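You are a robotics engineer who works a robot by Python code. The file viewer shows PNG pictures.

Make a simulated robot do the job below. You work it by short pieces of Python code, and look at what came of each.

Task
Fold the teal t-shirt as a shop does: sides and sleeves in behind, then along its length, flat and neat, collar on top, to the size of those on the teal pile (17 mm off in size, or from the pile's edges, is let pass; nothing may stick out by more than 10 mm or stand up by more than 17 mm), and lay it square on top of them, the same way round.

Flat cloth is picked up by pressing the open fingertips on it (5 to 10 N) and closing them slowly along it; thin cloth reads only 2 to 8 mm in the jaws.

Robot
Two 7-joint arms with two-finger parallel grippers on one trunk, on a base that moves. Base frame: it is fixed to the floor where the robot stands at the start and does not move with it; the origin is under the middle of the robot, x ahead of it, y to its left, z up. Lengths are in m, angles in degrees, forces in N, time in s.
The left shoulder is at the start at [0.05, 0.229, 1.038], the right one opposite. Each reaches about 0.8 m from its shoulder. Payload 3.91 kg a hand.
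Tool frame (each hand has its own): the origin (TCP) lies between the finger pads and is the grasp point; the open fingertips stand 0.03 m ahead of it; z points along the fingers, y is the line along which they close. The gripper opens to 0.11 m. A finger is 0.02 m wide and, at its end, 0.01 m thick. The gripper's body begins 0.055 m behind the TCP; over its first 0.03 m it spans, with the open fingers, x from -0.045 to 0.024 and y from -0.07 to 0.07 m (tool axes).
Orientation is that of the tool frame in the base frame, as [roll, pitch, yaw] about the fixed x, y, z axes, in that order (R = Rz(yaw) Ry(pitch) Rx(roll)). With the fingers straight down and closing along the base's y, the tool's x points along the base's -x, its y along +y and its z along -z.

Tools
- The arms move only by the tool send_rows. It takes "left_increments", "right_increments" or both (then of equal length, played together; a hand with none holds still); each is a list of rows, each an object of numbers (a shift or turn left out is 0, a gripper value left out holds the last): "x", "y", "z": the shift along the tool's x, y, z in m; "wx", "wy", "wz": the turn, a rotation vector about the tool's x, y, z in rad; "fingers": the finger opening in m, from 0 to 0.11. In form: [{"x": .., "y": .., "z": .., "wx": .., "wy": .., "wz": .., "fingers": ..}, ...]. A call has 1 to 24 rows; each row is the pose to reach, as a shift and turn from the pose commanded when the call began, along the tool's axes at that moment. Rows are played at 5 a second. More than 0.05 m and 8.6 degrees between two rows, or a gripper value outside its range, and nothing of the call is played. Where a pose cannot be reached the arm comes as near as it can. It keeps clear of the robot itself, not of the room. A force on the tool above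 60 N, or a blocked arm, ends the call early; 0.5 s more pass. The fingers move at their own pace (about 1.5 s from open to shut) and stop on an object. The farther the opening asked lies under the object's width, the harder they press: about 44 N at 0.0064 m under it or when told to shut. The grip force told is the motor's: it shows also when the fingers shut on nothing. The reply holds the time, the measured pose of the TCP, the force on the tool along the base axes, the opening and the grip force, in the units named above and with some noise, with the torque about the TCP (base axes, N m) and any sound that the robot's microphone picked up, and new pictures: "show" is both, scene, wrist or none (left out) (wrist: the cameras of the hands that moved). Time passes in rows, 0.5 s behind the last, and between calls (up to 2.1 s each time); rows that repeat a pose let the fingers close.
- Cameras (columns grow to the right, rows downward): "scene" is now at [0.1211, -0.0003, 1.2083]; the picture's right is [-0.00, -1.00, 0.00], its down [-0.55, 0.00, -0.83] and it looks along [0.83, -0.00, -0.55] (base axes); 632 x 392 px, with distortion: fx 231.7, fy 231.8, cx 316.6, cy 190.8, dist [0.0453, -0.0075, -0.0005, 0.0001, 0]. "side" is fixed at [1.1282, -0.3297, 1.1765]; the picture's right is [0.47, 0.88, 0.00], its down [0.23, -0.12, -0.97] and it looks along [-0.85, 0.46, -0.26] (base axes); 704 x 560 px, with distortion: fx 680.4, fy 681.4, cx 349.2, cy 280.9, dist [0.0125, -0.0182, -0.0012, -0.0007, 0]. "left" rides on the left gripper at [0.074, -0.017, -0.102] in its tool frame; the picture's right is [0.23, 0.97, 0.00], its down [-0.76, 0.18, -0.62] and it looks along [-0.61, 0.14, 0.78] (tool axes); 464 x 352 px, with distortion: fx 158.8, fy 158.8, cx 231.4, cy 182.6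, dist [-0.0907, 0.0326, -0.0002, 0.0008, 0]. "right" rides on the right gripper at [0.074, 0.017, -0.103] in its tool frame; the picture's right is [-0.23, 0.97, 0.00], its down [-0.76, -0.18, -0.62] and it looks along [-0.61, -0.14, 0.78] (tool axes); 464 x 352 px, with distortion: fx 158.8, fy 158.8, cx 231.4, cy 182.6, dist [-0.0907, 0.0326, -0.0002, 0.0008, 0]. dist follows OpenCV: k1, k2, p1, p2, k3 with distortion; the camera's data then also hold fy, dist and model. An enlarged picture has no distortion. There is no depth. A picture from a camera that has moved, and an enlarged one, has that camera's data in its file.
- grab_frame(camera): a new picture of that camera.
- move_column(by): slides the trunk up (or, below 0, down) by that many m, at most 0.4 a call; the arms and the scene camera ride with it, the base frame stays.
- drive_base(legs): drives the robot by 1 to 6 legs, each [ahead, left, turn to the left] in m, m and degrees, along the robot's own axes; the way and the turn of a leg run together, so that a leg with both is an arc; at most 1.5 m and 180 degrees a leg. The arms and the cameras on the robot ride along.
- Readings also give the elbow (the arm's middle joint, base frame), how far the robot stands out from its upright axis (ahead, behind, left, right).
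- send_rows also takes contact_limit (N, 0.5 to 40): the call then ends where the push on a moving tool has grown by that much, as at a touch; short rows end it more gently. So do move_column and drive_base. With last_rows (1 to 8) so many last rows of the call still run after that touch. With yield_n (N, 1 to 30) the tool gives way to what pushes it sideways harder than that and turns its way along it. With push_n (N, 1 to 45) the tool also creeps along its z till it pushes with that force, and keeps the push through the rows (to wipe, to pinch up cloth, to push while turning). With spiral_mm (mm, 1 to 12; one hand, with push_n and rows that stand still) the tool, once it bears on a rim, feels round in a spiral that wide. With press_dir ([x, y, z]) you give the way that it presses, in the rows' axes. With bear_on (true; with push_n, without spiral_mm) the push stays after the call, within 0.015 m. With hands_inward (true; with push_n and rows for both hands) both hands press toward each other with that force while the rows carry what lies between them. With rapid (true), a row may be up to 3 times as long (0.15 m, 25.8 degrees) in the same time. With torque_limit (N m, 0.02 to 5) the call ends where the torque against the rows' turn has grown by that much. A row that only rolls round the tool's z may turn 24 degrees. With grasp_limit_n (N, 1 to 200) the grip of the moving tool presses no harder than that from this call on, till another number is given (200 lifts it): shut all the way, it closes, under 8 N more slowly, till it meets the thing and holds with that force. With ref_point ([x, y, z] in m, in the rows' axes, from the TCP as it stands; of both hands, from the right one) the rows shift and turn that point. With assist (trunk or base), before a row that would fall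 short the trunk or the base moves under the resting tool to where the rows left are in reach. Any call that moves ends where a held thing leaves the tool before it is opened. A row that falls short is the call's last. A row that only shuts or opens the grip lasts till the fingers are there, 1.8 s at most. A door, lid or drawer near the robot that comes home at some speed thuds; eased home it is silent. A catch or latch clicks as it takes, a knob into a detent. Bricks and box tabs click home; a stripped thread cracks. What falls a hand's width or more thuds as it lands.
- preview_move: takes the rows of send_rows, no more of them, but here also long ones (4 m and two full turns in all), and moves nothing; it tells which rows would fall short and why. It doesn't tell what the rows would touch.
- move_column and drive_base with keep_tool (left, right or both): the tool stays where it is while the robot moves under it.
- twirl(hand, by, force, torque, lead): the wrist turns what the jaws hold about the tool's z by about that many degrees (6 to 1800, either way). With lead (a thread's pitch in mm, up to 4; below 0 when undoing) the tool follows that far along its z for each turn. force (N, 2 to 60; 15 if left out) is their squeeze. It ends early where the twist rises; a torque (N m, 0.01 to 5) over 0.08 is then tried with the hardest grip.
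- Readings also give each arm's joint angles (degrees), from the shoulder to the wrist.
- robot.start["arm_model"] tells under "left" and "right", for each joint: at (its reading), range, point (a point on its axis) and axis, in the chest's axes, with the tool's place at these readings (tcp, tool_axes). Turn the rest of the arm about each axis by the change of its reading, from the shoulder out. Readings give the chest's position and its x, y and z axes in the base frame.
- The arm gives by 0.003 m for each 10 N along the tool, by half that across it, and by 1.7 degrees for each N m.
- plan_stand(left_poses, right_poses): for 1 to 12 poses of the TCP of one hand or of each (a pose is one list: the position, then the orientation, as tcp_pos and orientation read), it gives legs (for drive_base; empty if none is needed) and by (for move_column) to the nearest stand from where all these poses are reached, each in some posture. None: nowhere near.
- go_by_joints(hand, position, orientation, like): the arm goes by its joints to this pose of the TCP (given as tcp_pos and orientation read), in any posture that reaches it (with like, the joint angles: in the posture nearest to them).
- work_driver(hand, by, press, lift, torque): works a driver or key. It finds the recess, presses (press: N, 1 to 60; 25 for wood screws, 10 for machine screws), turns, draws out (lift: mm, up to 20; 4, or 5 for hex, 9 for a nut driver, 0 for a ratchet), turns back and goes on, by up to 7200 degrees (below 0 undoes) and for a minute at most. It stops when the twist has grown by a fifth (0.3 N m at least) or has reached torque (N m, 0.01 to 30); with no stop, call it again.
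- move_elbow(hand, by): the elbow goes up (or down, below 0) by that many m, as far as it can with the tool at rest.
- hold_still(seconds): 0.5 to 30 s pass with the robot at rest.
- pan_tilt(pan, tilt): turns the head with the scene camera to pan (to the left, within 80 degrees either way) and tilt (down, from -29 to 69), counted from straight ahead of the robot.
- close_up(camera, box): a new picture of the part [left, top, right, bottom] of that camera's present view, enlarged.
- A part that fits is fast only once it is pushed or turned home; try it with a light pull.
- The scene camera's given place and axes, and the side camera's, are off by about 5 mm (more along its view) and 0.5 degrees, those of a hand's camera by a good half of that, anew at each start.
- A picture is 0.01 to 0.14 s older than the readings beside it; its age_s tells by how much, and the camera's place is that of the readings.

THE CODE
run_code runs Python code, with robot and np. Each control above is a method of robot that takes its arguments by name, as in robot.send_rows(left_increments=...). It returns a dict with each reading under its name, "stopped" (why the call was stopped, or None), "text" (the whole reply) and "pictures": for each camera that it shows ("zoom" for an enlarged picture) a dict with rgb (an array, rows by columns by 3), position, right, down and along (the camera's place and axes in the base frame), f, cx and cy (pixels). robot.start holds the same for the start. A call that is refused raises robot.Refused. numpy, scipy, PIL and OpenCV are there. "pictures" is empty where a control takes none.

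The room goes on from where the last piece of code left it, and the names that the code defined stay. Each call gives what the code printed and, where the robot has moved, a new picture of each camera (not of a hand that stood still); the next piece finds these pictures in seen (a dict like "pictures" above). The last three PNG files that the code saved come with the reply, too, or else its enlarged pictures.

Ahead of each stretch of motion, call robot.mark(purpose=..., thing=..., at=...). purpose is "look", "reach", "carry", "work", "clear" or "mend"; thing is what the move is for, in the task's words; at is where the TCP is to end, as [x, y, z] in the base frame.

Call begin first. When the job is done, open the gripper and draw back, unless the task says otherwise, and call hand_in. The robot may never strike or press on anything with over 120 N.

Request:
begin()

```text
The code runs in /workdir/runs/start0.
time: 0.0
left_tcp_pos: [0.3891, 0.1509, 1.1939]
left_orientation: [-179.6, 0.2, 179.9]
left_contact_force: [0.0, 0.0, 0.0]
left_wrist_torque: [0.0, 0.0, 0.0]
left_finger_gap: 0.11
left_finger_force: 0.0
left_joint angles: [155.8, 25.6, -122.1, 81.0, -34.9, 103.5, -135.0]
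left_elbow: [0.1771, 0.348, 1.2949]
right_tcp_pos: [0.334, -0.1182, 1.1548]
right_orientation: [179.5, -0.1, 179.8]
right_contact_force: [0.0, 0.0, 0.0]
right_wrist_torque: [0.0, 0.0, 0.0]
right_finger_gap: 0.11
right_finger_force: 0.0
right_joint angles: [153.7, 30.4, -111.8, 97.4, -35.6, 98.5, -119.3]
right_elbow: [0.1792, -0.3701, 1.2832]
trunk travel left (down, up): [-0.258, 0.245]
robot x, y, heading: [-0.0028, -0.0011, 0.0]
stands out: [0.44, 0.3, 0.42, 0.44]
chest position: [0.0, 0.0, 1.0377]
chest axes: [[1.0, 0.0, 0.0], [0.0, 1.0, 0.0], [0.0, 0.0, 1.0]]
head pan, tilt: [-0.2, 33.5]
at 0 s; pictures: scene, right, left, side
```

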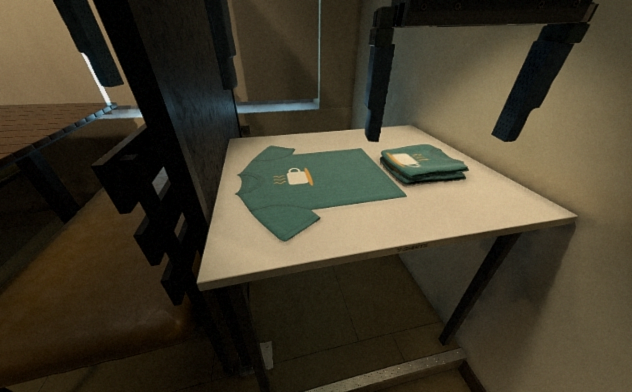

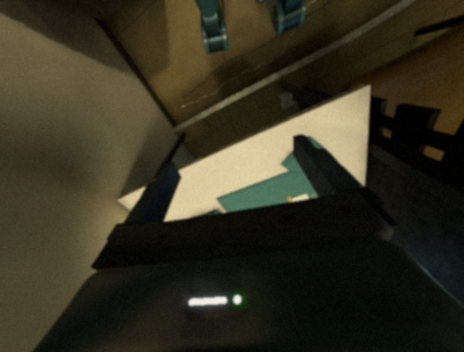

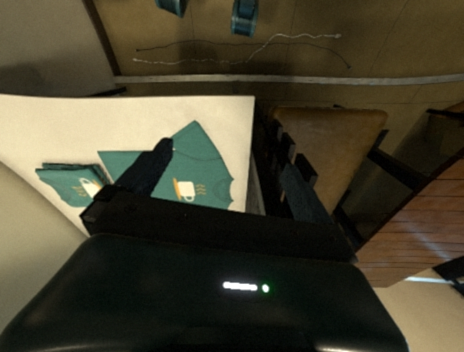

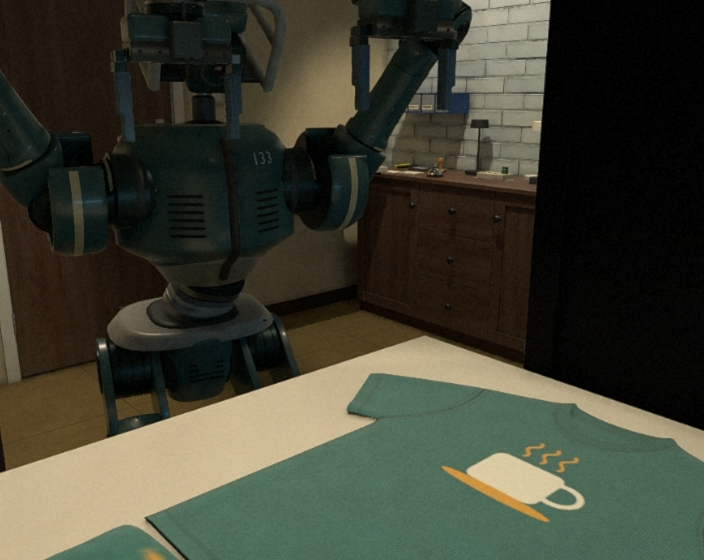

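```python
import numpy as np, cv2, json
from PIL import Image
print(robot.start.keys())
for k,v in robot.start['pictures'].items():
    print(k,{a:(b if a!='rgb' else b.shape) for a,b in v.items()})
print(robot.start['arm_model'])
z1=robot.close_up(camera='scene',box=[220,120,420,260])
z2=robot.close_up(camera='scene',box=[370,125,480,205])
for z in (z1,z2):
    print({a:(b if a!='rgb' else b.shape) for a,b in z['pictures']['zoom'].items()})
```

```text
dict_keys(['stopped', 'text', 'time', 'left_tcp_pos', 'left_orientation', 'left_contact_force', 'left_wrist_torque', 'left_finger_gap', 'left_finger_force', 'left_joint angles', 'left_elbow', 'right_tcp_pos', 'right_orientation', 'right_contact_force', 'right_wrist_torque', 'right_finger_gap', 'right_finger_force', 'right_joint angles', 'right_elbow', 'trunk travel left (down, up)', 'robot x, y, heading', 'stands out', 'chest position', 'chest axes', 'head pan, tilt', 'pictures', 'arm_model'])
scene {'position': array([ 1.2110e-01, -3.0000e-04,  1.2083e+00]), 'right': array([-0.0039, -1.    ,  0.    ]), 'down': array([-0.5517,  0.0022, -0.834 ]), 'along': array([ 0.834 , -0.0033, -0.5517]), 'f': 231.7, 'cx': 316.6, 'cy': 190.8, 'fy': 231.8, 'dist': array([ 0.0453, -0.0075, -0.0005,  0.0001,  0.    ]), 'model': 'radial', 'age_s': 0.033, 'rgb': (392, 632, 3)}
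right {'position': array([ 0.2612, -0.1019,  1.2578]), 'right': array([0.2301, 0.9731, 0.0074]), 'down': array([ 0.7626, -0.185 ,  0.6198]), 'along': array([ 0.6045, -0.137 , -0.7847]), 'f': 158.8, 'cx': 231.4, 'cy': 182.6, 'fy': 158.8, 'dist': array([-0.0907,  0.0326, -0.0002,  0.0008,  0.    ]), 'model': 'radial', 'age_s': 0.038, 'rgb': (352, 464, 3)}
left {'position': array([0.3155, 0.1346, 1.2969]), 'right': array([-0.2252,  0.9743, -0.0093]), 'down': array([0.7591, 0.1814, 0.6252]), 'along': array([ 0.6108,  0.1337, -0.7804]), 'f': 158.8, 'cx': 231.4, 'cy': 182.6, 'fy': 158.8, 'dist': array([-0.0907,  0.0326, -0.0002,  0.0008,  0.    ]), 'model': 'radial', 'age_s': 0.041, 'rgb': (352, 464, 3)}
side {'position': array([ 1.1282, -0.3297,  1.1765]), 'right': array([0.4748, 0.8801, 0.    ]), 'down': array([ 0.228 , -0.123 , -0.9658]), 'along': array([-0.85  ,  0.4586, -0.2591]), 'f': 680.4, 'cx': 349.2, 'cy': 280.9, 'fy': 681.4, 'dist': array([ 0.0125, -0.0182, -0.0012, -0.0007,  0.    ]), 'model': 'radial', 'age_s': 0.047, 'rgb': (560, 704, 3)}
{'left': {'at': [155.78, 25.6, -122.11, 81.03, -34.9, 103.54, -134.98], 'range': [[-66.0, 170.0], [-23.0, 147.0], [-147.0, 147.0], [2.0, 144.0], [-164.0, 164.0], [-115.0, 115.0], [-172.0, 172.0]], 'point': [[0.05, 0.1646, 0.0], [0.05, 0.229, 0.0], [0.0844, 0.2692, 0.0765], [0.1774, 0.3477, 0.2573], [0.2485, 0.2926, 0.2964], [0.3882, 0.1524, 0.3459], [0.3884, 0.152, 0.2909]], 'axis': [[0.0, -1.0, 0.0], [-0.912, 0.0, 0.4103], [-0.37, -0.432, -0.8225], [0.6782, 0.4794, -0.5569], [-0.6848, 0.6872, -0.2424], [0.7088, 0.7054, -0.0024], [-0.0043, 0.0077, 1.0]], 'slides': [False, False, False, False, False, False, False], 'tcp': [0.389, 0.1509, 0.1559], 'tool_axes': [[-1.0, 0.002, -0.0044], [0.0021, 1.0, -0.0077], [0.0043, -0.0077, -1.0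]]}, 'right': {'at': [153.67, 30.39, -111.76, 97.42, -35.57, 98.53, -119.29], 'range': [[-66.0, 170.0], [-23.0, 147.0], [-147.0, 147.0], [2.0, 144.0], [-164.0, 164.0], [-115.0, 115.0], [-172.0, 172.0]], 'point': [[0.05, -0.1646, 0.0], [0.05, -0.229, 0.0], [0.0856, -0.2761, 0.0719], [0.1794, -0.3698, 0.2448], [0.2351, -0.2953, 0.2756], [0.3344, -0.1199, 0.3072], [0.3343, -0.1194, 0.2522]], 'axis': [[0.0, -1.0, 0.0], [0.8962, 0.0, -0.4436], [0.3826, -0.5059, 0.7731], [-0.7492, 0.3198, 0.5801], [0.4868, 0.8597, 0.1547], [-0.8707, 0.4918, 0.0066], [-0.0025, 0.0089, -1.0]], 'slides': [False, False, False, False, False, False, False], 'tcp': [0.334, -0.1182, 0.1172], 'tool_axes': [[-1.0, 0.0029, 0.0025], [0.0029, 1.0, 0.0089], [-0.0025, 0.0089, -1.0]]}}
{'position': array([ 1.2110e-01, -3.0000e-04,  1.2083e+00]), 'right': array([-0.0039, -1.    ,  0.    ]), 'down': array([-0.5517,  0.0022, -0.834 ]), 'along': array([ 0.834 , -0.0033, -0.5517]), 'f': 647.3, 'cx': 306.6, 'cy': 196.8, 'age_s': 0.033, 'rgb': (389, 632, 3)}
{'position': array([ 1.2110e-01, -3.0000e-04,  1.2083e+00]), 'right': array([-0.0039, -1.    ,  0.    ]), 'down': array([-0.5517,  0.0022, -0.834 ]), 'along': array([ 0.834 , -0.0033, -0.5517]), 'f': 1133.8, 'cx': -206.0, 'cy': 319.8, 'age_s': 0.033, 'rgb': (389, 632, 3)}
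at 0 s; pictures: 002_zoom.png, 003_zoom.png
```

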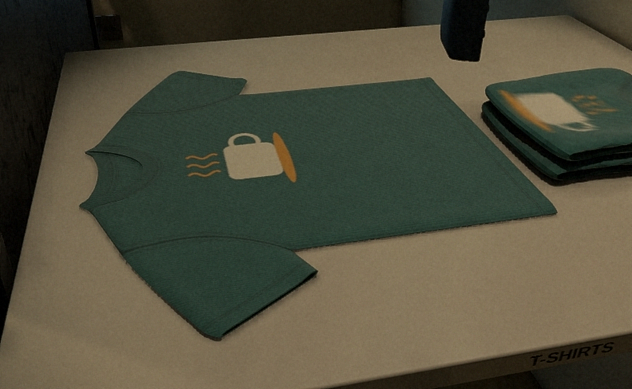

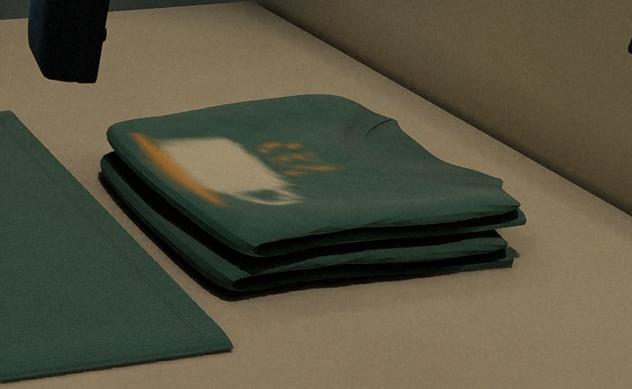

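```python
def save(img,name,gain=1.0,scale=1,gamma=1.0):
    a=(np.clip((img.astype(float)/255*gain),0,1)**gamma*255).astype(np.uint8)
    if scale!=1: a=cv2.resize(a,None,fx=scale,fy=scale,interpolation=cv2.INTER_CUBIC)
    Image.fromarray(a).save(name)
def ray(p,u,v):
    f=p['f'];fy=p.get('fy',f)
    if 'dist' in p and p['dist'] is not None:
        K=np.array([[f,0,p['cx']],[0,fy,p['cy']],[0,0,1.]])
        x,y=cv2.undistortPointsIter(np.array([[[u,v]]],float),K,np.array(p['dist'],float),None,None,(3,100,1e-9))[0,0]
    else:
        x,y=(u-p['cx'])/f,(v-p['cy'])/fy
    d=np.array(p['along'])+x*np.array(p['right'])+y*np.array(p['down'])
    return np.array(p['position'],float),d/np.linalg.norm(d)
def onz(p,u,v,z):
    o,d=ray(p,u,v); return o+d*(z-o[2])/d[2]
def tri(*obs):
    A=np.zeros((3,3));b=np.zeros(3)
    R=[ray(*o) for o in obs]
    for o,d in R:
        M=np.eye(3)-np.outer(d,d);A+=M;b+=M@o
    X=np.linalg.solve(A,b)
    return X,[np.linalg.norm(np.cross(X-o,d)) for o,d in R]
def proj(p,X):
    X=np.atleast_2d(X)-np.array(p['position'])
    c=np.stack([X@p['right'],X@p['down'],X@p['along']],1)
    x=c[:,0]/c[:,2];y=c[:,1]/c[:,2]
    if 'dist' in p:
        k1,k2,p1,p2,k3=p['dist'];r2=x*x+y*y
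        s=1+k1*r2+k2*r2**2+k3*r2**3
        x,y=x*s+2*p1*x*y+p2*(r2+2*x*x),y*s+p1*(r2+2*y*y)+2*p2*x*y
    return np.stack([x*p['f']+p['cx'],y*p.get('fy',p['f'])+p['cy']],1)
S0=robot.start['pictures']
Z1=z1['pictures']['zoom'];Z2=z2['pictures']['zoom']
save(Z1['rgb'],'a.png',1.8,2)
save(S0['side']['rgb'][300:],'b.png',1.5,2)
save(S0['scene']['rgb'],'c.png',1.3,2,0.7)
```

```text
at 0 s; pictures: a.png, b.png, c.png
```

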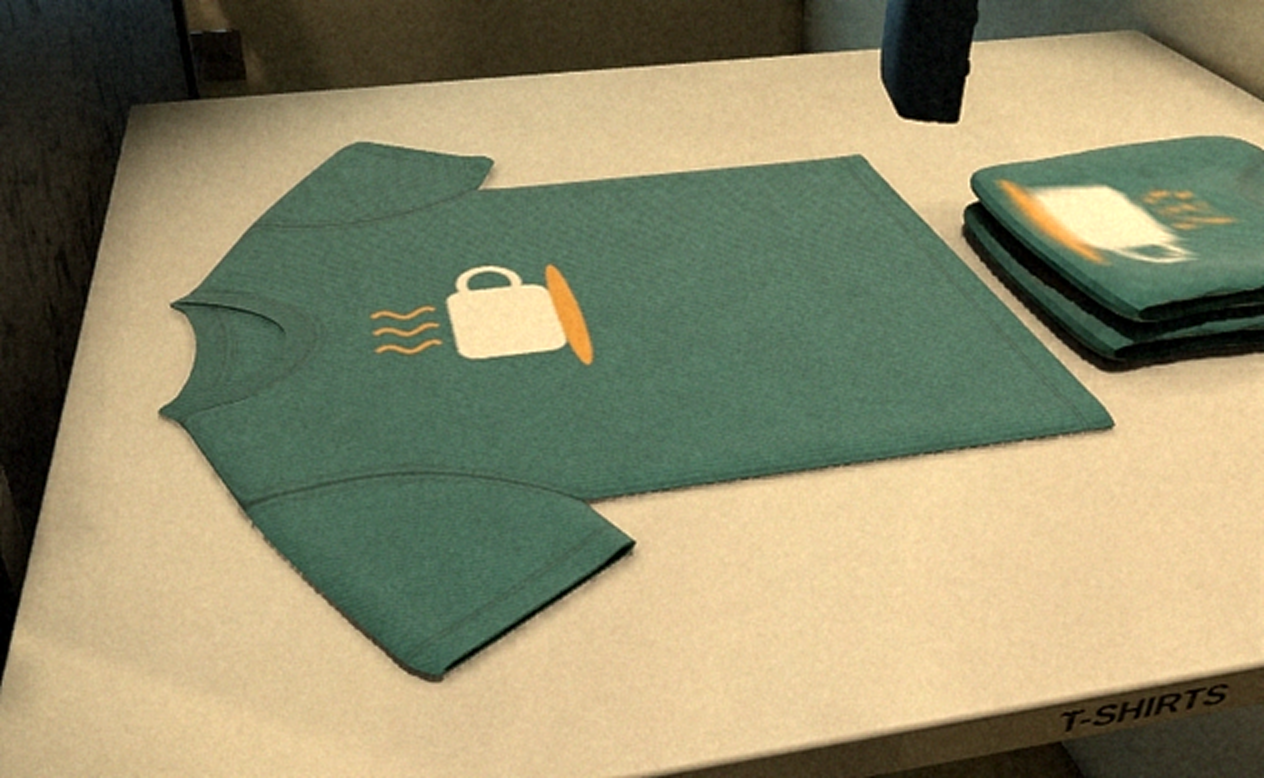

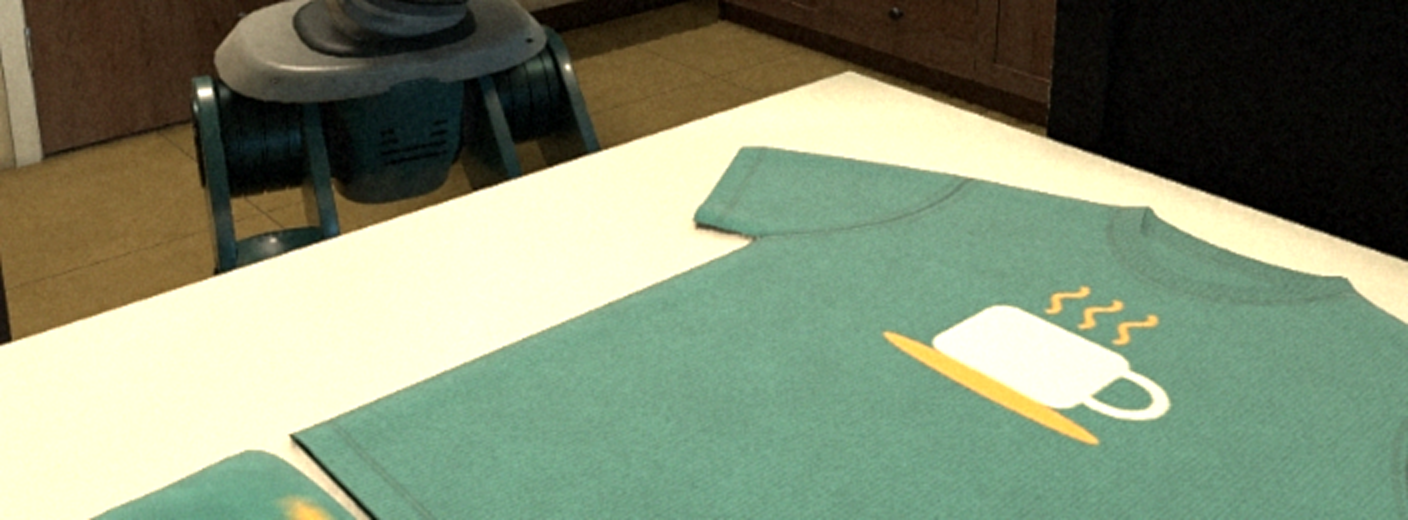

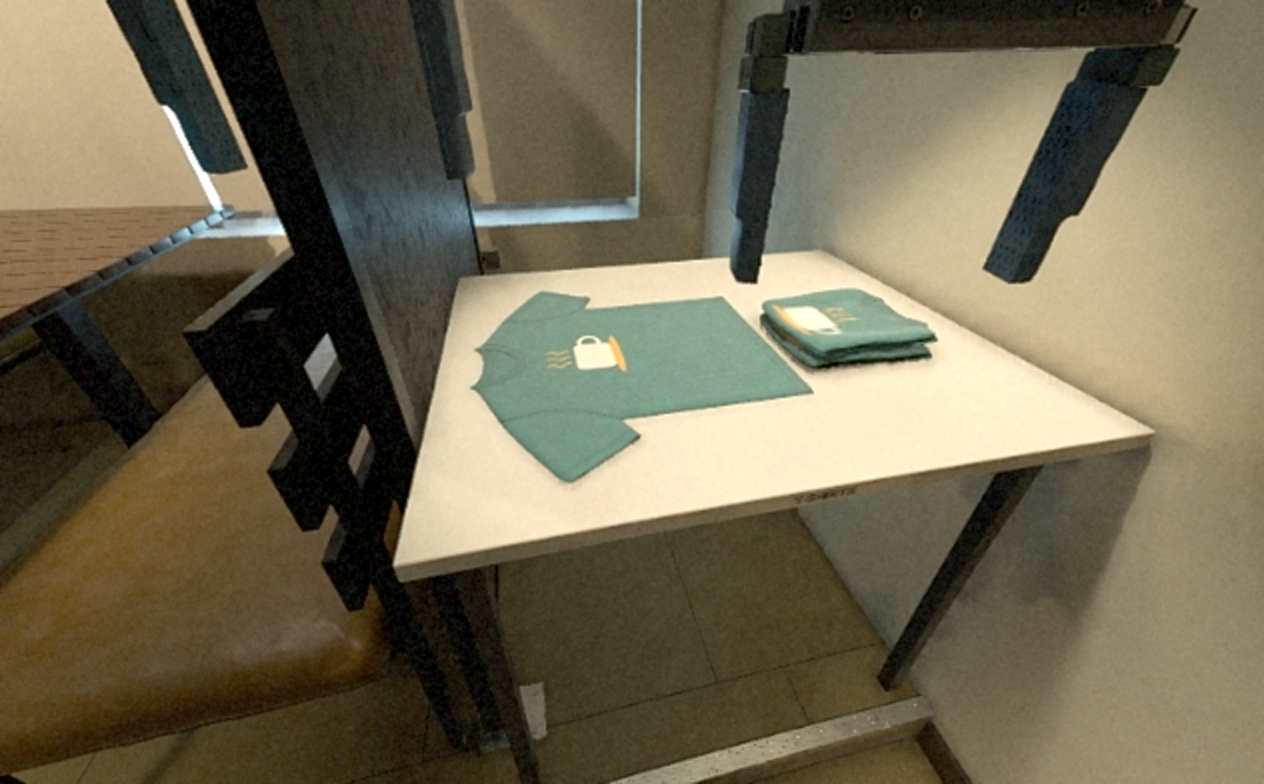

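```python
def h(u,v): return ((u-0.5)/2,(v-0.5)/2)
def sd(u,v): return ((u-0.5)/2,(v-0.5)/2+300)
pairs={'hem':((1113,427),(292,436)),'pit':((587,500),(755,238)),'slv1':((634,543),(696,217)),'slv2':((435,677),(745,148)),'colN':((160,412),(1145,207)),'colF':((171,304),(1345,279)),'sauN':((589,364),(884,333)),'sauF':((549,265),(1098,443))}
for k,(a,b) in pairs.items():
    X,e=tri((Z1,*h(*a)),(S0['side'],*sd(*b)));print(k,X.round(4),np.round(e,4))
X,e=tri((S0['scene'],*h(394,568)),(S0['side'],*sd(850,71)));print('tbl',X,e)
```

```text
hem [ 0.6307 -0.2444  0.8516] [0.0018 0.0018]
pit [0.5703 0.0074 0.8537] [0.0026 0.0026]
slv1 [ 0.5389 -0.0118  0.8562] [0.0015 0.0015]
slv2 [0.4641 0.0628 0.854 ] [0.0023 0.0023]
colN [0.6388 0.2155 0.8539] [0.0024 0.0024]
colF [0.7451 0.2403 0.8537] [0.0022 0.0022]
sauN [0.6816 0.0086 0.8548] [0.0018 0.0018]
sauF [0.7897 0.0335 0.8549] [0.0015 0.0015]
tbl [0.37092642 0.20324944 0.85066073] [np.float64(0.0018398068394743653), np.float64(0.0018398068394743024)]
at 0 s; pictures: none, as the robot has not moved
```

```python
ZT=0.850
def topdown(p,z,x0=0.25,x1=1.35,y0=-0.8,y1=0.45,res=0.001,gain=1.5,grid=0.1):
    xs=np.arange(x1,x0,-res);ys=np.arange(y1,y0,-res)
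    X,Y=np.meshgrid(xs,ys,indexing='ij')
    P=np.stack([X.ravel(),Y.ravel(),np.full(X.size,z)],1)
    uv=proj(p,P).astype(np.float32)
    bad=((P-p['position'])@p['along'])<0.02
    uv[bad]=-10
    im=cv2.remap(p['rgb'],uv[:,0].reshape(X.shape),uv[:,1].reshape(X.shape),cv2.INTER_CUBIC)
    im=np.clip(im*float(gain),0,255).astype(np.uint8).copy()
    if grid:
        for x in np.arange(np.ceil(x0/grid)*grid,x1,grid):
            r=int(round((x1-x)/res));cv2.line(im,(0,r),(im.shape[1],r),(255,0,0),1);cv2.putText(im,'%.2f'%x,(2,r-2),0,0.4,(255,255,0),1)
        for y in np.arange(np.ceil(y0/grid)*grid,y1,grid):
            c=int(round((y1-y)/res));cv2.line(im,(c,0),(c,im.shape[0]),(255,0,0),1);cv2.putText(im,'%.2f'%y,(c+2,12),0,0.4,(255,255,0),1)
    return im
g=robot.grab_frame(camera='scene')
Image.fromarray(topdown(S0['scene'],ZT,gain=1.2)).save('a.png')
for k,uv in {'tNL':(394,568),'tNR':(1155,433),'tFL':(458,278),'tFR':(822,250)}.items(): print(k,onz(S0['scene'],*h(*uv),ZT).round(4))
pts={'hemN':(1113,427),'hemF':(862,155),'pitN':(587,500),'pitF':(478,190),'slvN1':(634,543),'slvN2':(435,677),'slvF1':(493,160),'slvF2':(355,142),'colN':(160,412),'colF':(171,304),'shN':(248,508),'shF':(255,226)}
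W={k:onz(Z1,*h(*v),0.853) for k,v in pts.items()}
for k in W: print(k,W[k].round(4))
save(Z2['rgb'],'b.png',2.0,2)
```

```text
tNL [0.3727 0.2057 0.85  ]
tNR [ 0.553  -0.6058  0.85  ]
tFL [1.059 0.364 0.85 ]
tFR [ 1.2387 -0.4595  0.85  ]
hemN [ 0.6287 -0.2415  0.853 ]
hemF [ 0.9566 -0.175   0.853 ]
pitN [0.5733 0.0097 0.853 ]
pitF [0.9001 0.0852 0.853 ]
slvN1 [ 0.5438 -0.0106  0.853 ]
slvN2 [0.4667 0.0652 0.853 ]
slvF1 [0.949  0.0791 0.853 ]
slvF2 [0.981  0.1787 0.853 ]
colN [0.6433 0.2187 0.853 ]
colF [0.75   0.2433 0.853 ]
shN [0.5682 0.1585 0.853 ]
shF [0.8476 0.2188 0.853 ]
at 0 s; pictures: a.png, b.png
```

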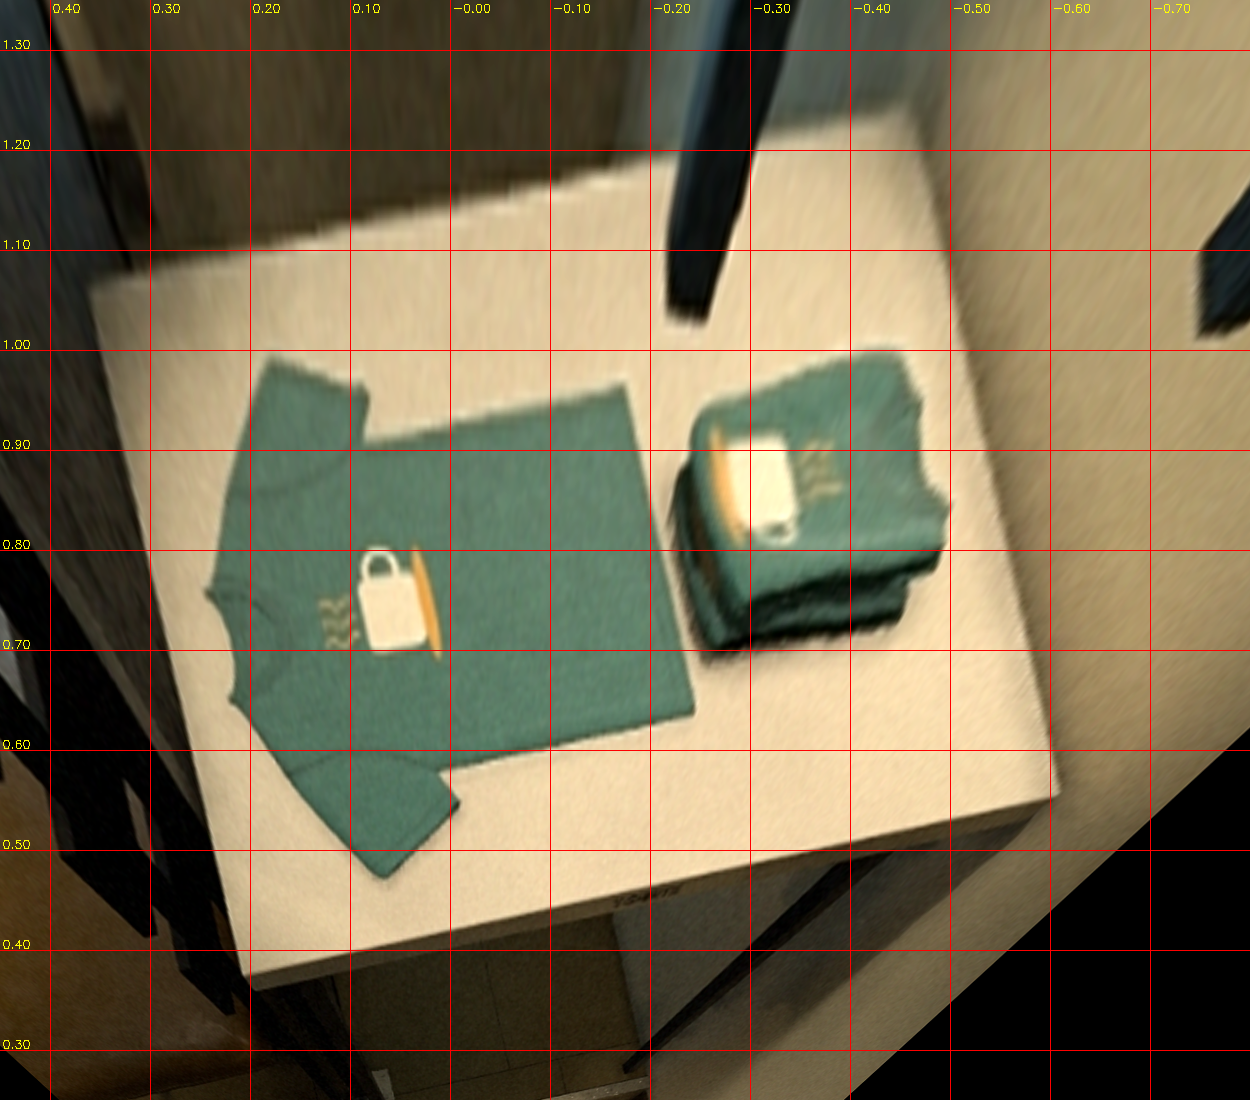

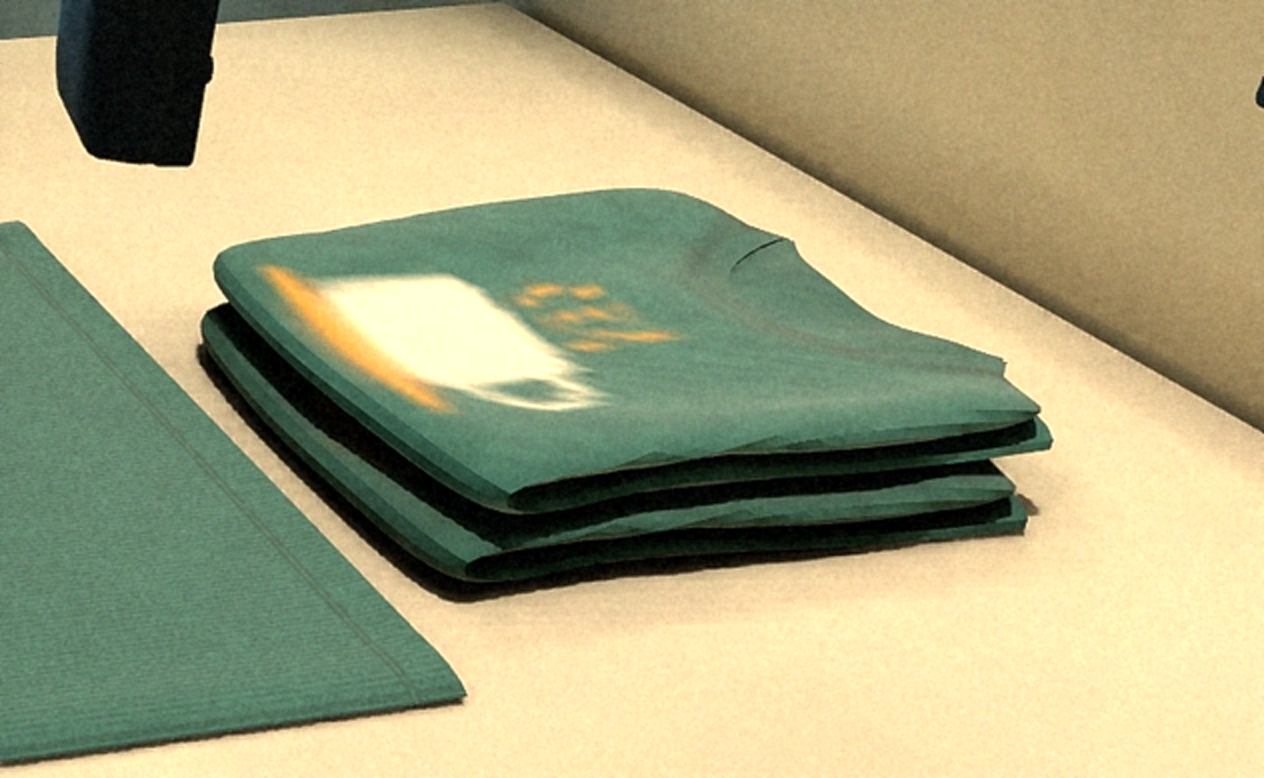

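```python
TH=np.radians(12.6)
O=np.array([0.3727,0.2057,0.])
EU=np.array([np.cos(TH),np.sin(TH),0]);EV=np.array([-np.sin(TH),np.cos(TH),0]);EZ=np.array([0,0,1.])
RT=np.stack([EU,EV,EZ],1)
def T(X): return (np.array(X)-O)@RT
def B(t): return np.array(t)@RT.T+O
for k in W: print(k,T(W[k]).round(4))
sc=S0['scene']
for k,uv in {'strip1':(930,700),'strip2':(615,780),'strip3':(930,722),'wallfloor1':(800,510),'wallfloor2':(900,665),'skirt':(918,738),'skirt2':(950,783),'leg':(886,688),'partfoot':(470,750),'partfoot2':(497,742)}.items(): print(k,T(onz(sc,*h(*uv),0)).round(3))
# vertical edges: horizontal bearing lines
def bearing(p,u,v):
    o,d=ray(p,u,v);o=T(o);d=d@RT;return o[:2],d[:2]/np.linalg.norm(d[:2])
def inter(a,b):
    t=np.linalg.solve(np.stack([a[1],-b[1]],1),b[0]-a[0]);return a[0]+t[0]*a[1]
bs=bearing(S0['side'],538,180)
print('side',bs)
for k,uv in {'frontL':(290,250),'frontR':(340,250),'back':(470,200)}.items():
    b=bearing(sc,*h(*uv));print(k,b,inter(b,bs))
save(S0['left']['rgb'],'a.png',1.2,3,0.6);save(S0['right']['rgb'],'b.png',1.2,3,0.6)
save(S0['side']['rgb'],'c.png',1.2,2,0.5)
```

```text
hemN [ 0.1523 -0.4923  0.853 ]
hemF [ 0.4868 -0.4989  0.853 ]
pitN [ 0.153 -0.235  0.853]
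pitF [ 0.4885 -0.2326  0.853 ]
slvN1 [ 0.1198 -0.2484  0.853 ]
slvN2 [ 0.0611 -0.1577  0.853 ]
slvF1 [ 0.5348 -0.2493  0.853 ]
slvF2 [ 0.5878 -0.1591  0.853 ]
colN [ 0.2669 -0.0463  0.853 ]
colF [ 0.3764 -0.0456  0.853 ]
shN [ 0.1805 -0.0887  0.853 ]
shF [ 0.4664 -0.0908  0.853 ]
strip1 [ 0.057 -0.919  0.   ]
strip2 [ 0.07  -0.189  0.   ]
strip3 [ 0.02  -0.887  0.   ]
wallfloor1 [ 0.619 -0.919  0.   ]
wallfloor2 [ 0.135 -0.905  0.   ]
skirt [ 0.   -0.84  0.  ]
skirt2 [-0.077 -0.847 -0.   ]
leg [ 0.098 -0.838 -0.   ]
partfoot [0.188 0.101 0.   ]
partfoot2 [0.189 0.046 0.   ]
side (array([ 0.62051122, -0.68731305]), array([-0.55361524,  0.83277258]))
frontL (array([-0.29047817, -0.14615401]), array([0.91758263, 0.39754511])) [0.13749234 0.03926535]
frontR (array([-0.29047817, -0.14615401]), array([0.94350405, 0.33136099])) [0.15641773 0.01079695]
back (array([-0.29047817, -0.14615401]), array([0.99523722, 0.09748272])) [ 0.22705704 -0.09546184]
at 0 s; pictures: a.png, b.png, c.png
```

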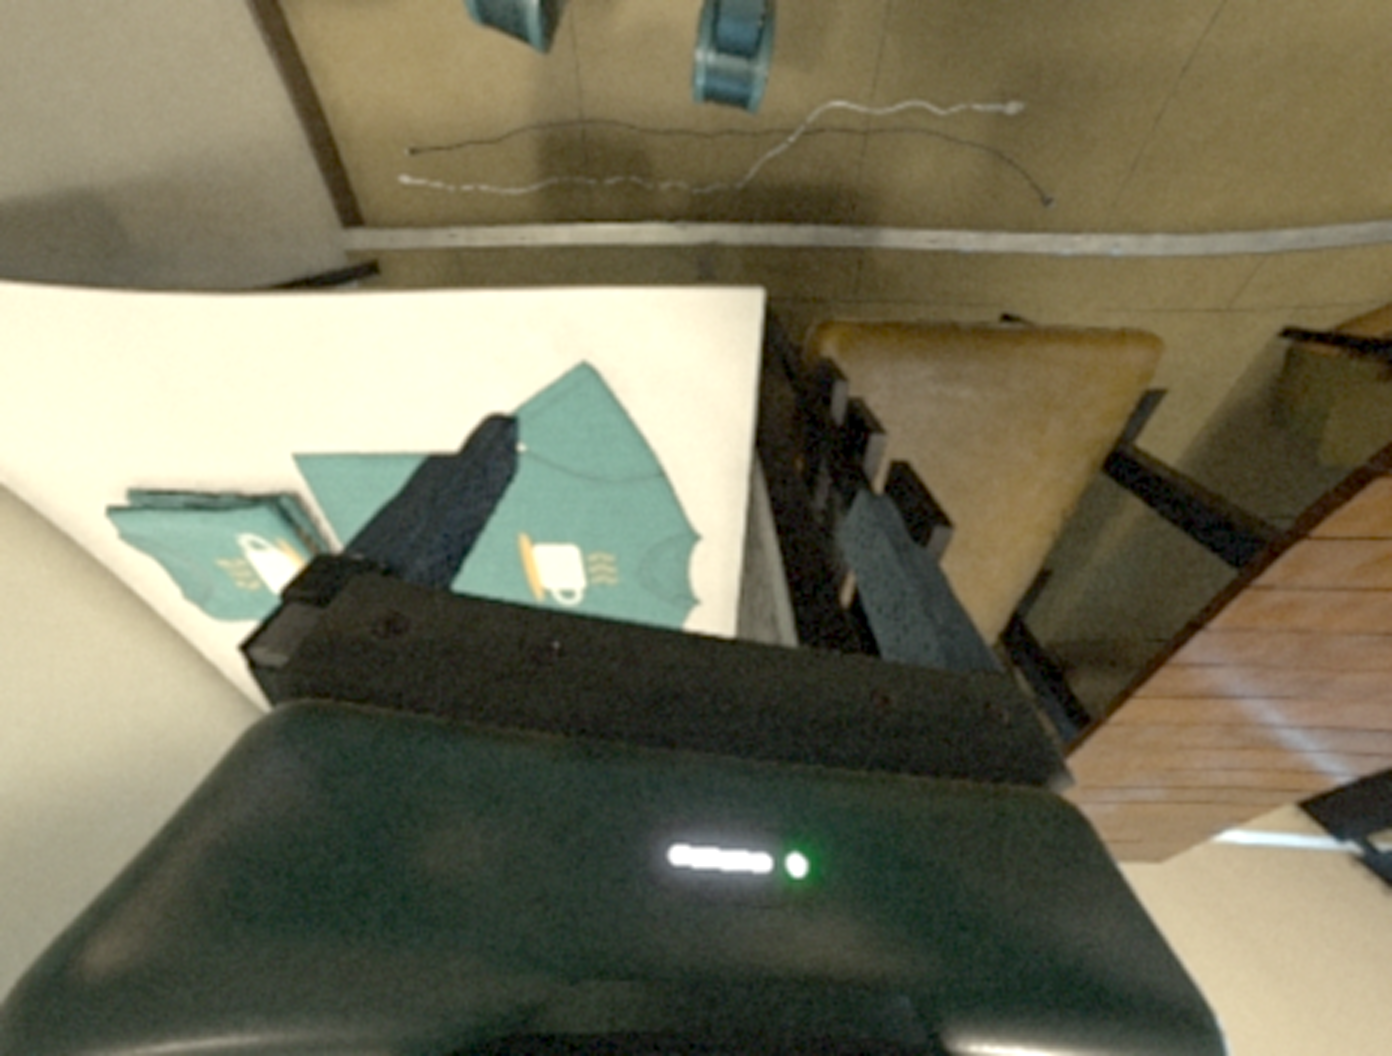

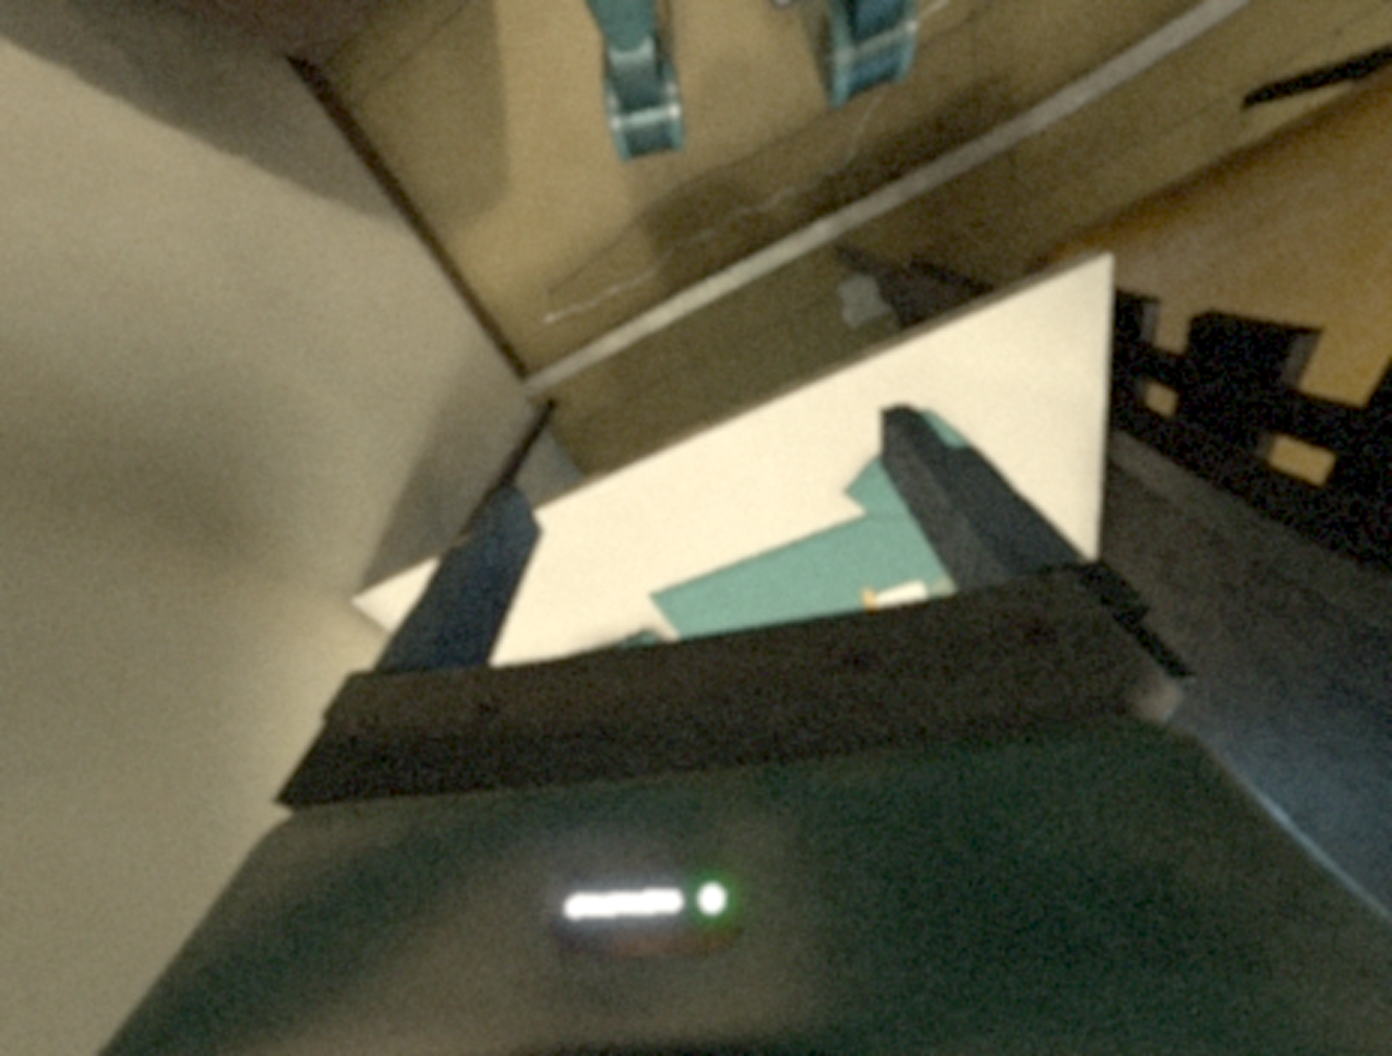

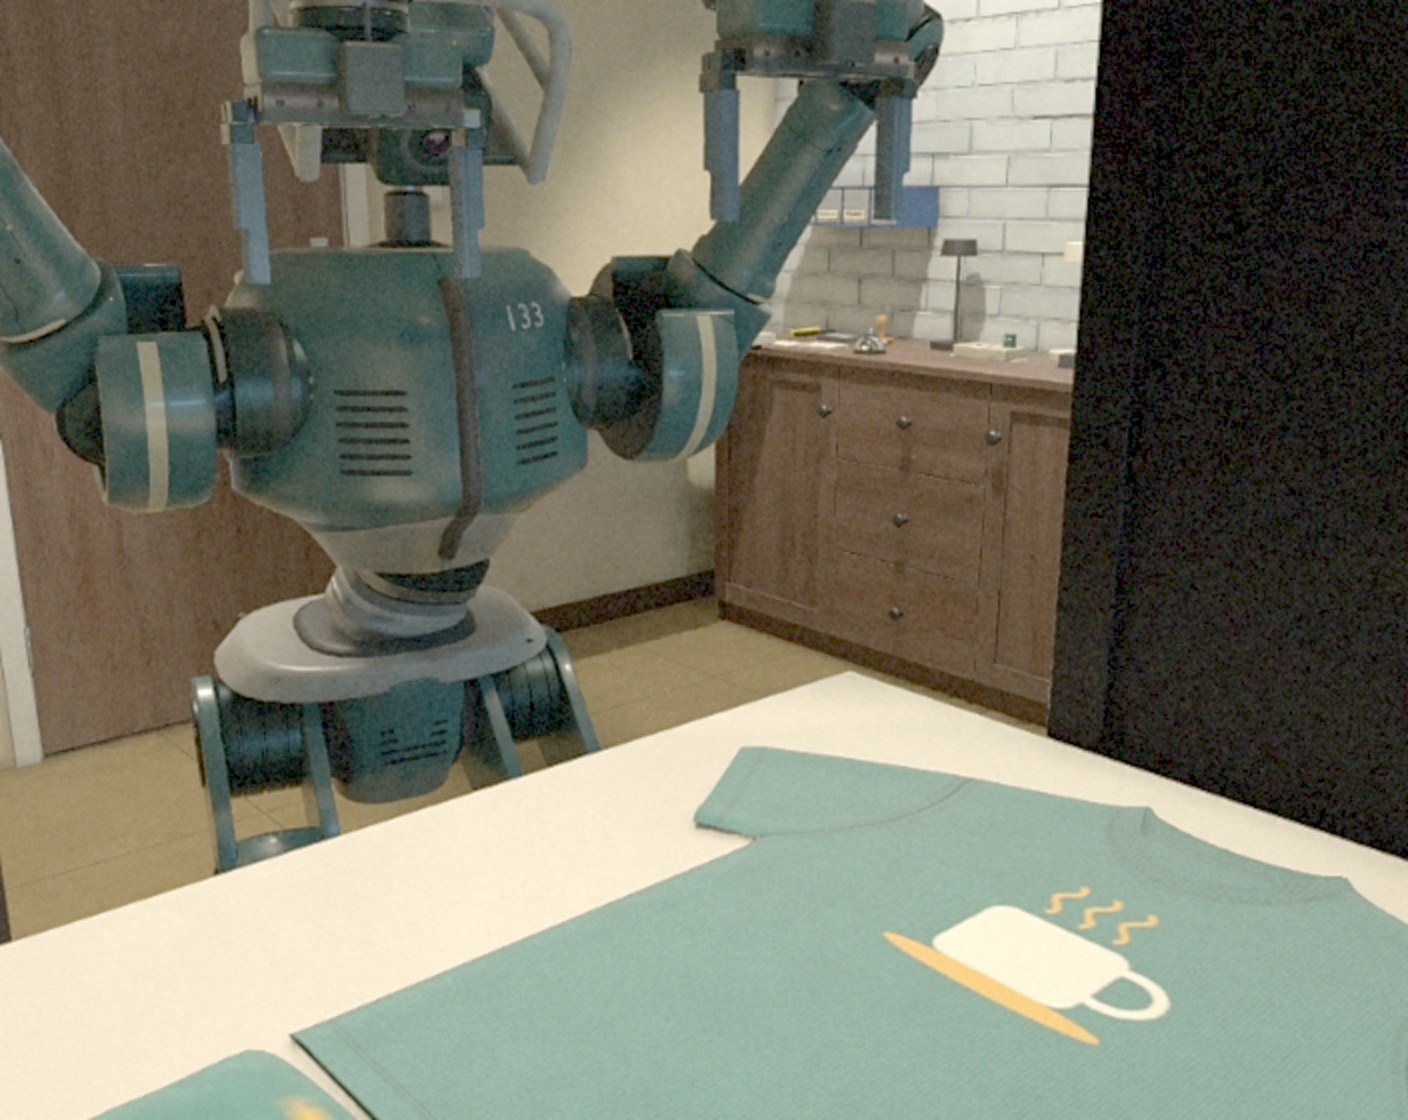

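```python
def ony(p,u,v,y):
    o,d=ray(p,u,v); return o+d*(y-o[1])/d[1]
s=S0['side']
for k,uv in {'stripeTop':(447,280),'stripeMid':(470,420),'stripeLow':(472,510),'stripeEnd':(450,555),'saddleFront':(440,680),'pelvis':(425,740),'pelvisLow':(420,785)}.items(): print(k,ony(s,*h(*uv),0).round(3))
def t3(u,v): return ((u-1)/3,(v-1)/3)
print('Lknee',tri((S0['left'],*t3(725,106)),(S0['right'],*t3(870,88))))
print('Rknee',tri((S0['left'],*t3(520,42)),(S0['right'],*t3(650,155))))
from scipy.spatial.transform import Rotation as Rot
from scipy.optimize import least_squares
AM=robot.start['arm_model']
def fk(hand,q):
    m=AM[hand];R=np.eye(3);t=np.zeros(3);pts=[]
    for i in range(7):
        p=np.array(m['point'][i]);a=np.array(m['axis'][i]);a=a/np.linalg.norm(a)
        pts.append(R@p+t)
        Ri=Rot.from_rotvec(a*np.radians(q[i]-m['at'][i])).as_matrix()
        t=t+R@(p-Ri@p);R=R@Ri
    return R@np.array(m['tcp'])+t,R@np.array(m['tool_axes']).T,np.array(pts)
for hd in ('left','right'):
    p,R,pts=fk(hd,AM[hd]['at']);print(p,np.linalg.norm(pts[3]-pts[1]),np.linalg.norm(pts[5]-pts[3]),np.linalg.norm(p-pts[5]))
    q=list(AM[hd]['at']);
    for e in (2,10,20,30,60,120,144):
        q[3]=e;pts=fk(hd,q)[2];print(e,np.linalg.norm(pts[5]-pts[1]).round(3),end='; ')
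r=robot.preview_move(left_increments=[{'x':-0.1,'z':0.2,'wz':-1.3}])
print(r)
```

```text
stripeTop [0.118 0.    1.116]
stripeMid [0.157 0.    1.015]
stripeLow [0.152 0.    0.945]
stripeEnd [0.092 0.    0.896]
saddleFront [0.047 0.    0.774]
pelvis [-0.009  0.     0.698]
pelvisLow [-0.033  0.     0.644]
Lknee (array([0.21515807, 0.14718901, 0.43633589]), [np.float64(0.00677300311323186), np.float64(0.006773003113231784)])
Rknee (array([ 0.20915403, -0.15278088,  0.35775159]), [np.float64(0.003870334646393332), np.float64(0.003870334646393337)])
[0.389  0.1509 0.1559] 0.3106826998723939 0.3007136345428986 0.19000760511095335
2 0.611; 10 0.611; 20 0.608; 30 0.6; 60 0.548; 120 0.34; 144 0.227; [ 0.334  -0.1182  0.1172] 0.3106381174292685 0.30061398836381514 0.1900080261462657
2 0.611; 10 0.611; 20 0.608; 30 0.6; 60 0.548; 120 0.34; 144 0.227; {'stopped': None, 'text': 'every row is in reach', 'every row is in reach': '', 'pictures': {}}
at 0 s; pictures: scene, side
```

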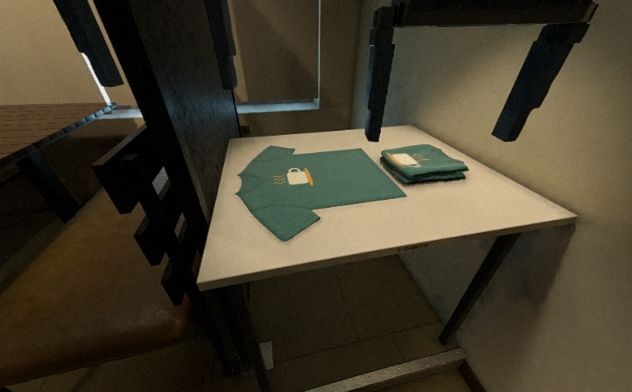

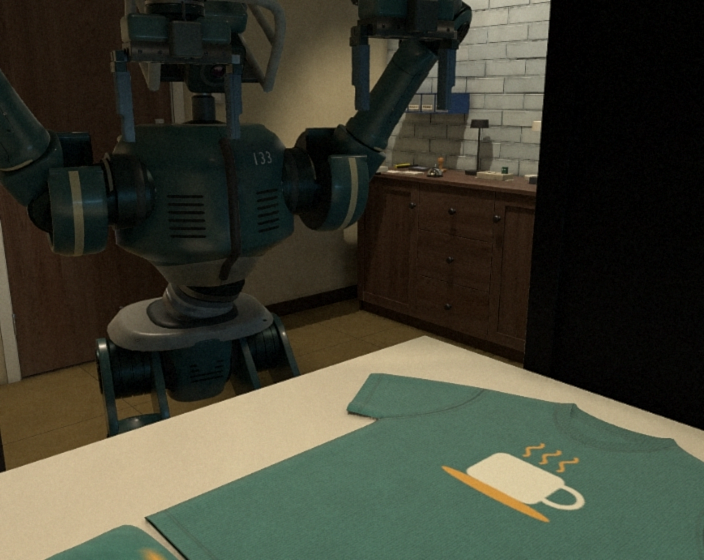

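```python
robot.mark(purpose='look',thing='table and floor ahead',at=list(robot.start['left_tcp_pos']))
r=robot.pan_tilt(pan=0,tilt=55)
print(r['text'])
S1=r['pictures']['scene']
save(S1['rgb'],'a.png',1.2,2,0.6)
L0=S0['left'];R0=S0['right']
for k,(p,uv) in {'Ltop':(L0,(630,3)),'Rtop':(R0,(740,3)),'LstripNear':(L0,(620,222)),'LstripFar':(L0,(620,243))}.items(): print(k,onz(p,*t3(*uv),0).round(3),T(onz(p,*t3(*uv),0)).round(3))
X,e=tri((L0,*t3(345,248)),(R0,*t3(530,392)),(S0['scene'],*h(930,697)));print(T(X),e)
X,e=tri((L0,*t3(360,226)),(R0,*t3(527,372)),(S0['scene'],*h(918,738)));print(T(X),e)
```

```text
time: 1.2
left_tcp_pos: [0.3891, 0.151, 1.1939]
left_orientation: [-179.6, 0.2, 179.9]
left_contact_force: [0.1, 0.0, 0.0]
left_wrist_torque: [0.0, 0.01, 0.0]
left_finger_gap: 0.11
left_finger_force: 0.0
left_joint angles: [155.8, 25.6, -122.1, 81.0, -34.9, 103.5, -135.0]
left_elbow: [0.1771, 0.348, 1.2949]
right_tcp_pos: [0.334, -0.1182, 1.1548]
right_orientation: [179.5, -0.1, 179.8]
right_contact_force: [0.2, -0.1, -0.1]
right_wrist_torque: [0.01, 0.02, 0.0]
right_finger_gap: 0.11
right_finger_force: 0.0
right_joint angles: [153.7, 30.4, -111.8, 97.4, -35.6, 98.5, -119.3]
right_elbow: [0.1792, -0.3701, 1.2832]
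trunk travel left (down, up): [-0.258, 0.245]
robot x, y, heading: [-0.0028, -0.0011, 0.0]
stands out: [0.44, 0.3, 0.42, 0.44]
chest position: [0.0, 0.0, 1.0377]
chest axes: [[1.0, 0.0, 0.0], [0.0, 1.0, 0.0], [0.0, 0.0, 1.0]]
head pan, tilt: [-0.1, 55.1]
Ltop [ 0.077 -0.06   0.   ] [-0.346 -0.195  0.   ]
Rtop [0.013 0.049 0.   ] [-0.385 -0.074  0.   ]
LstripNear [ 0.428 -0.031  0.   ] [ 0.002 -0.243  0.   ]
LstripFar [ 0.47  -0.025  0.   ] [ 0.045 -0.246  0.   ]
[ 0.01429701 -0.79446     0.18313022] [np.float64(0.01396927679295269), np.float64(0.014266769834700108), np.float64(0.012004585651598874)]
[-0.00971147 -0.82103431  0.04863325] [np.float64(0.012388566734513561), np.float64(0.007019386697640127), np.float64(0.007788277651017534)]
at 1 s; pictures: scene, side, a.png
```

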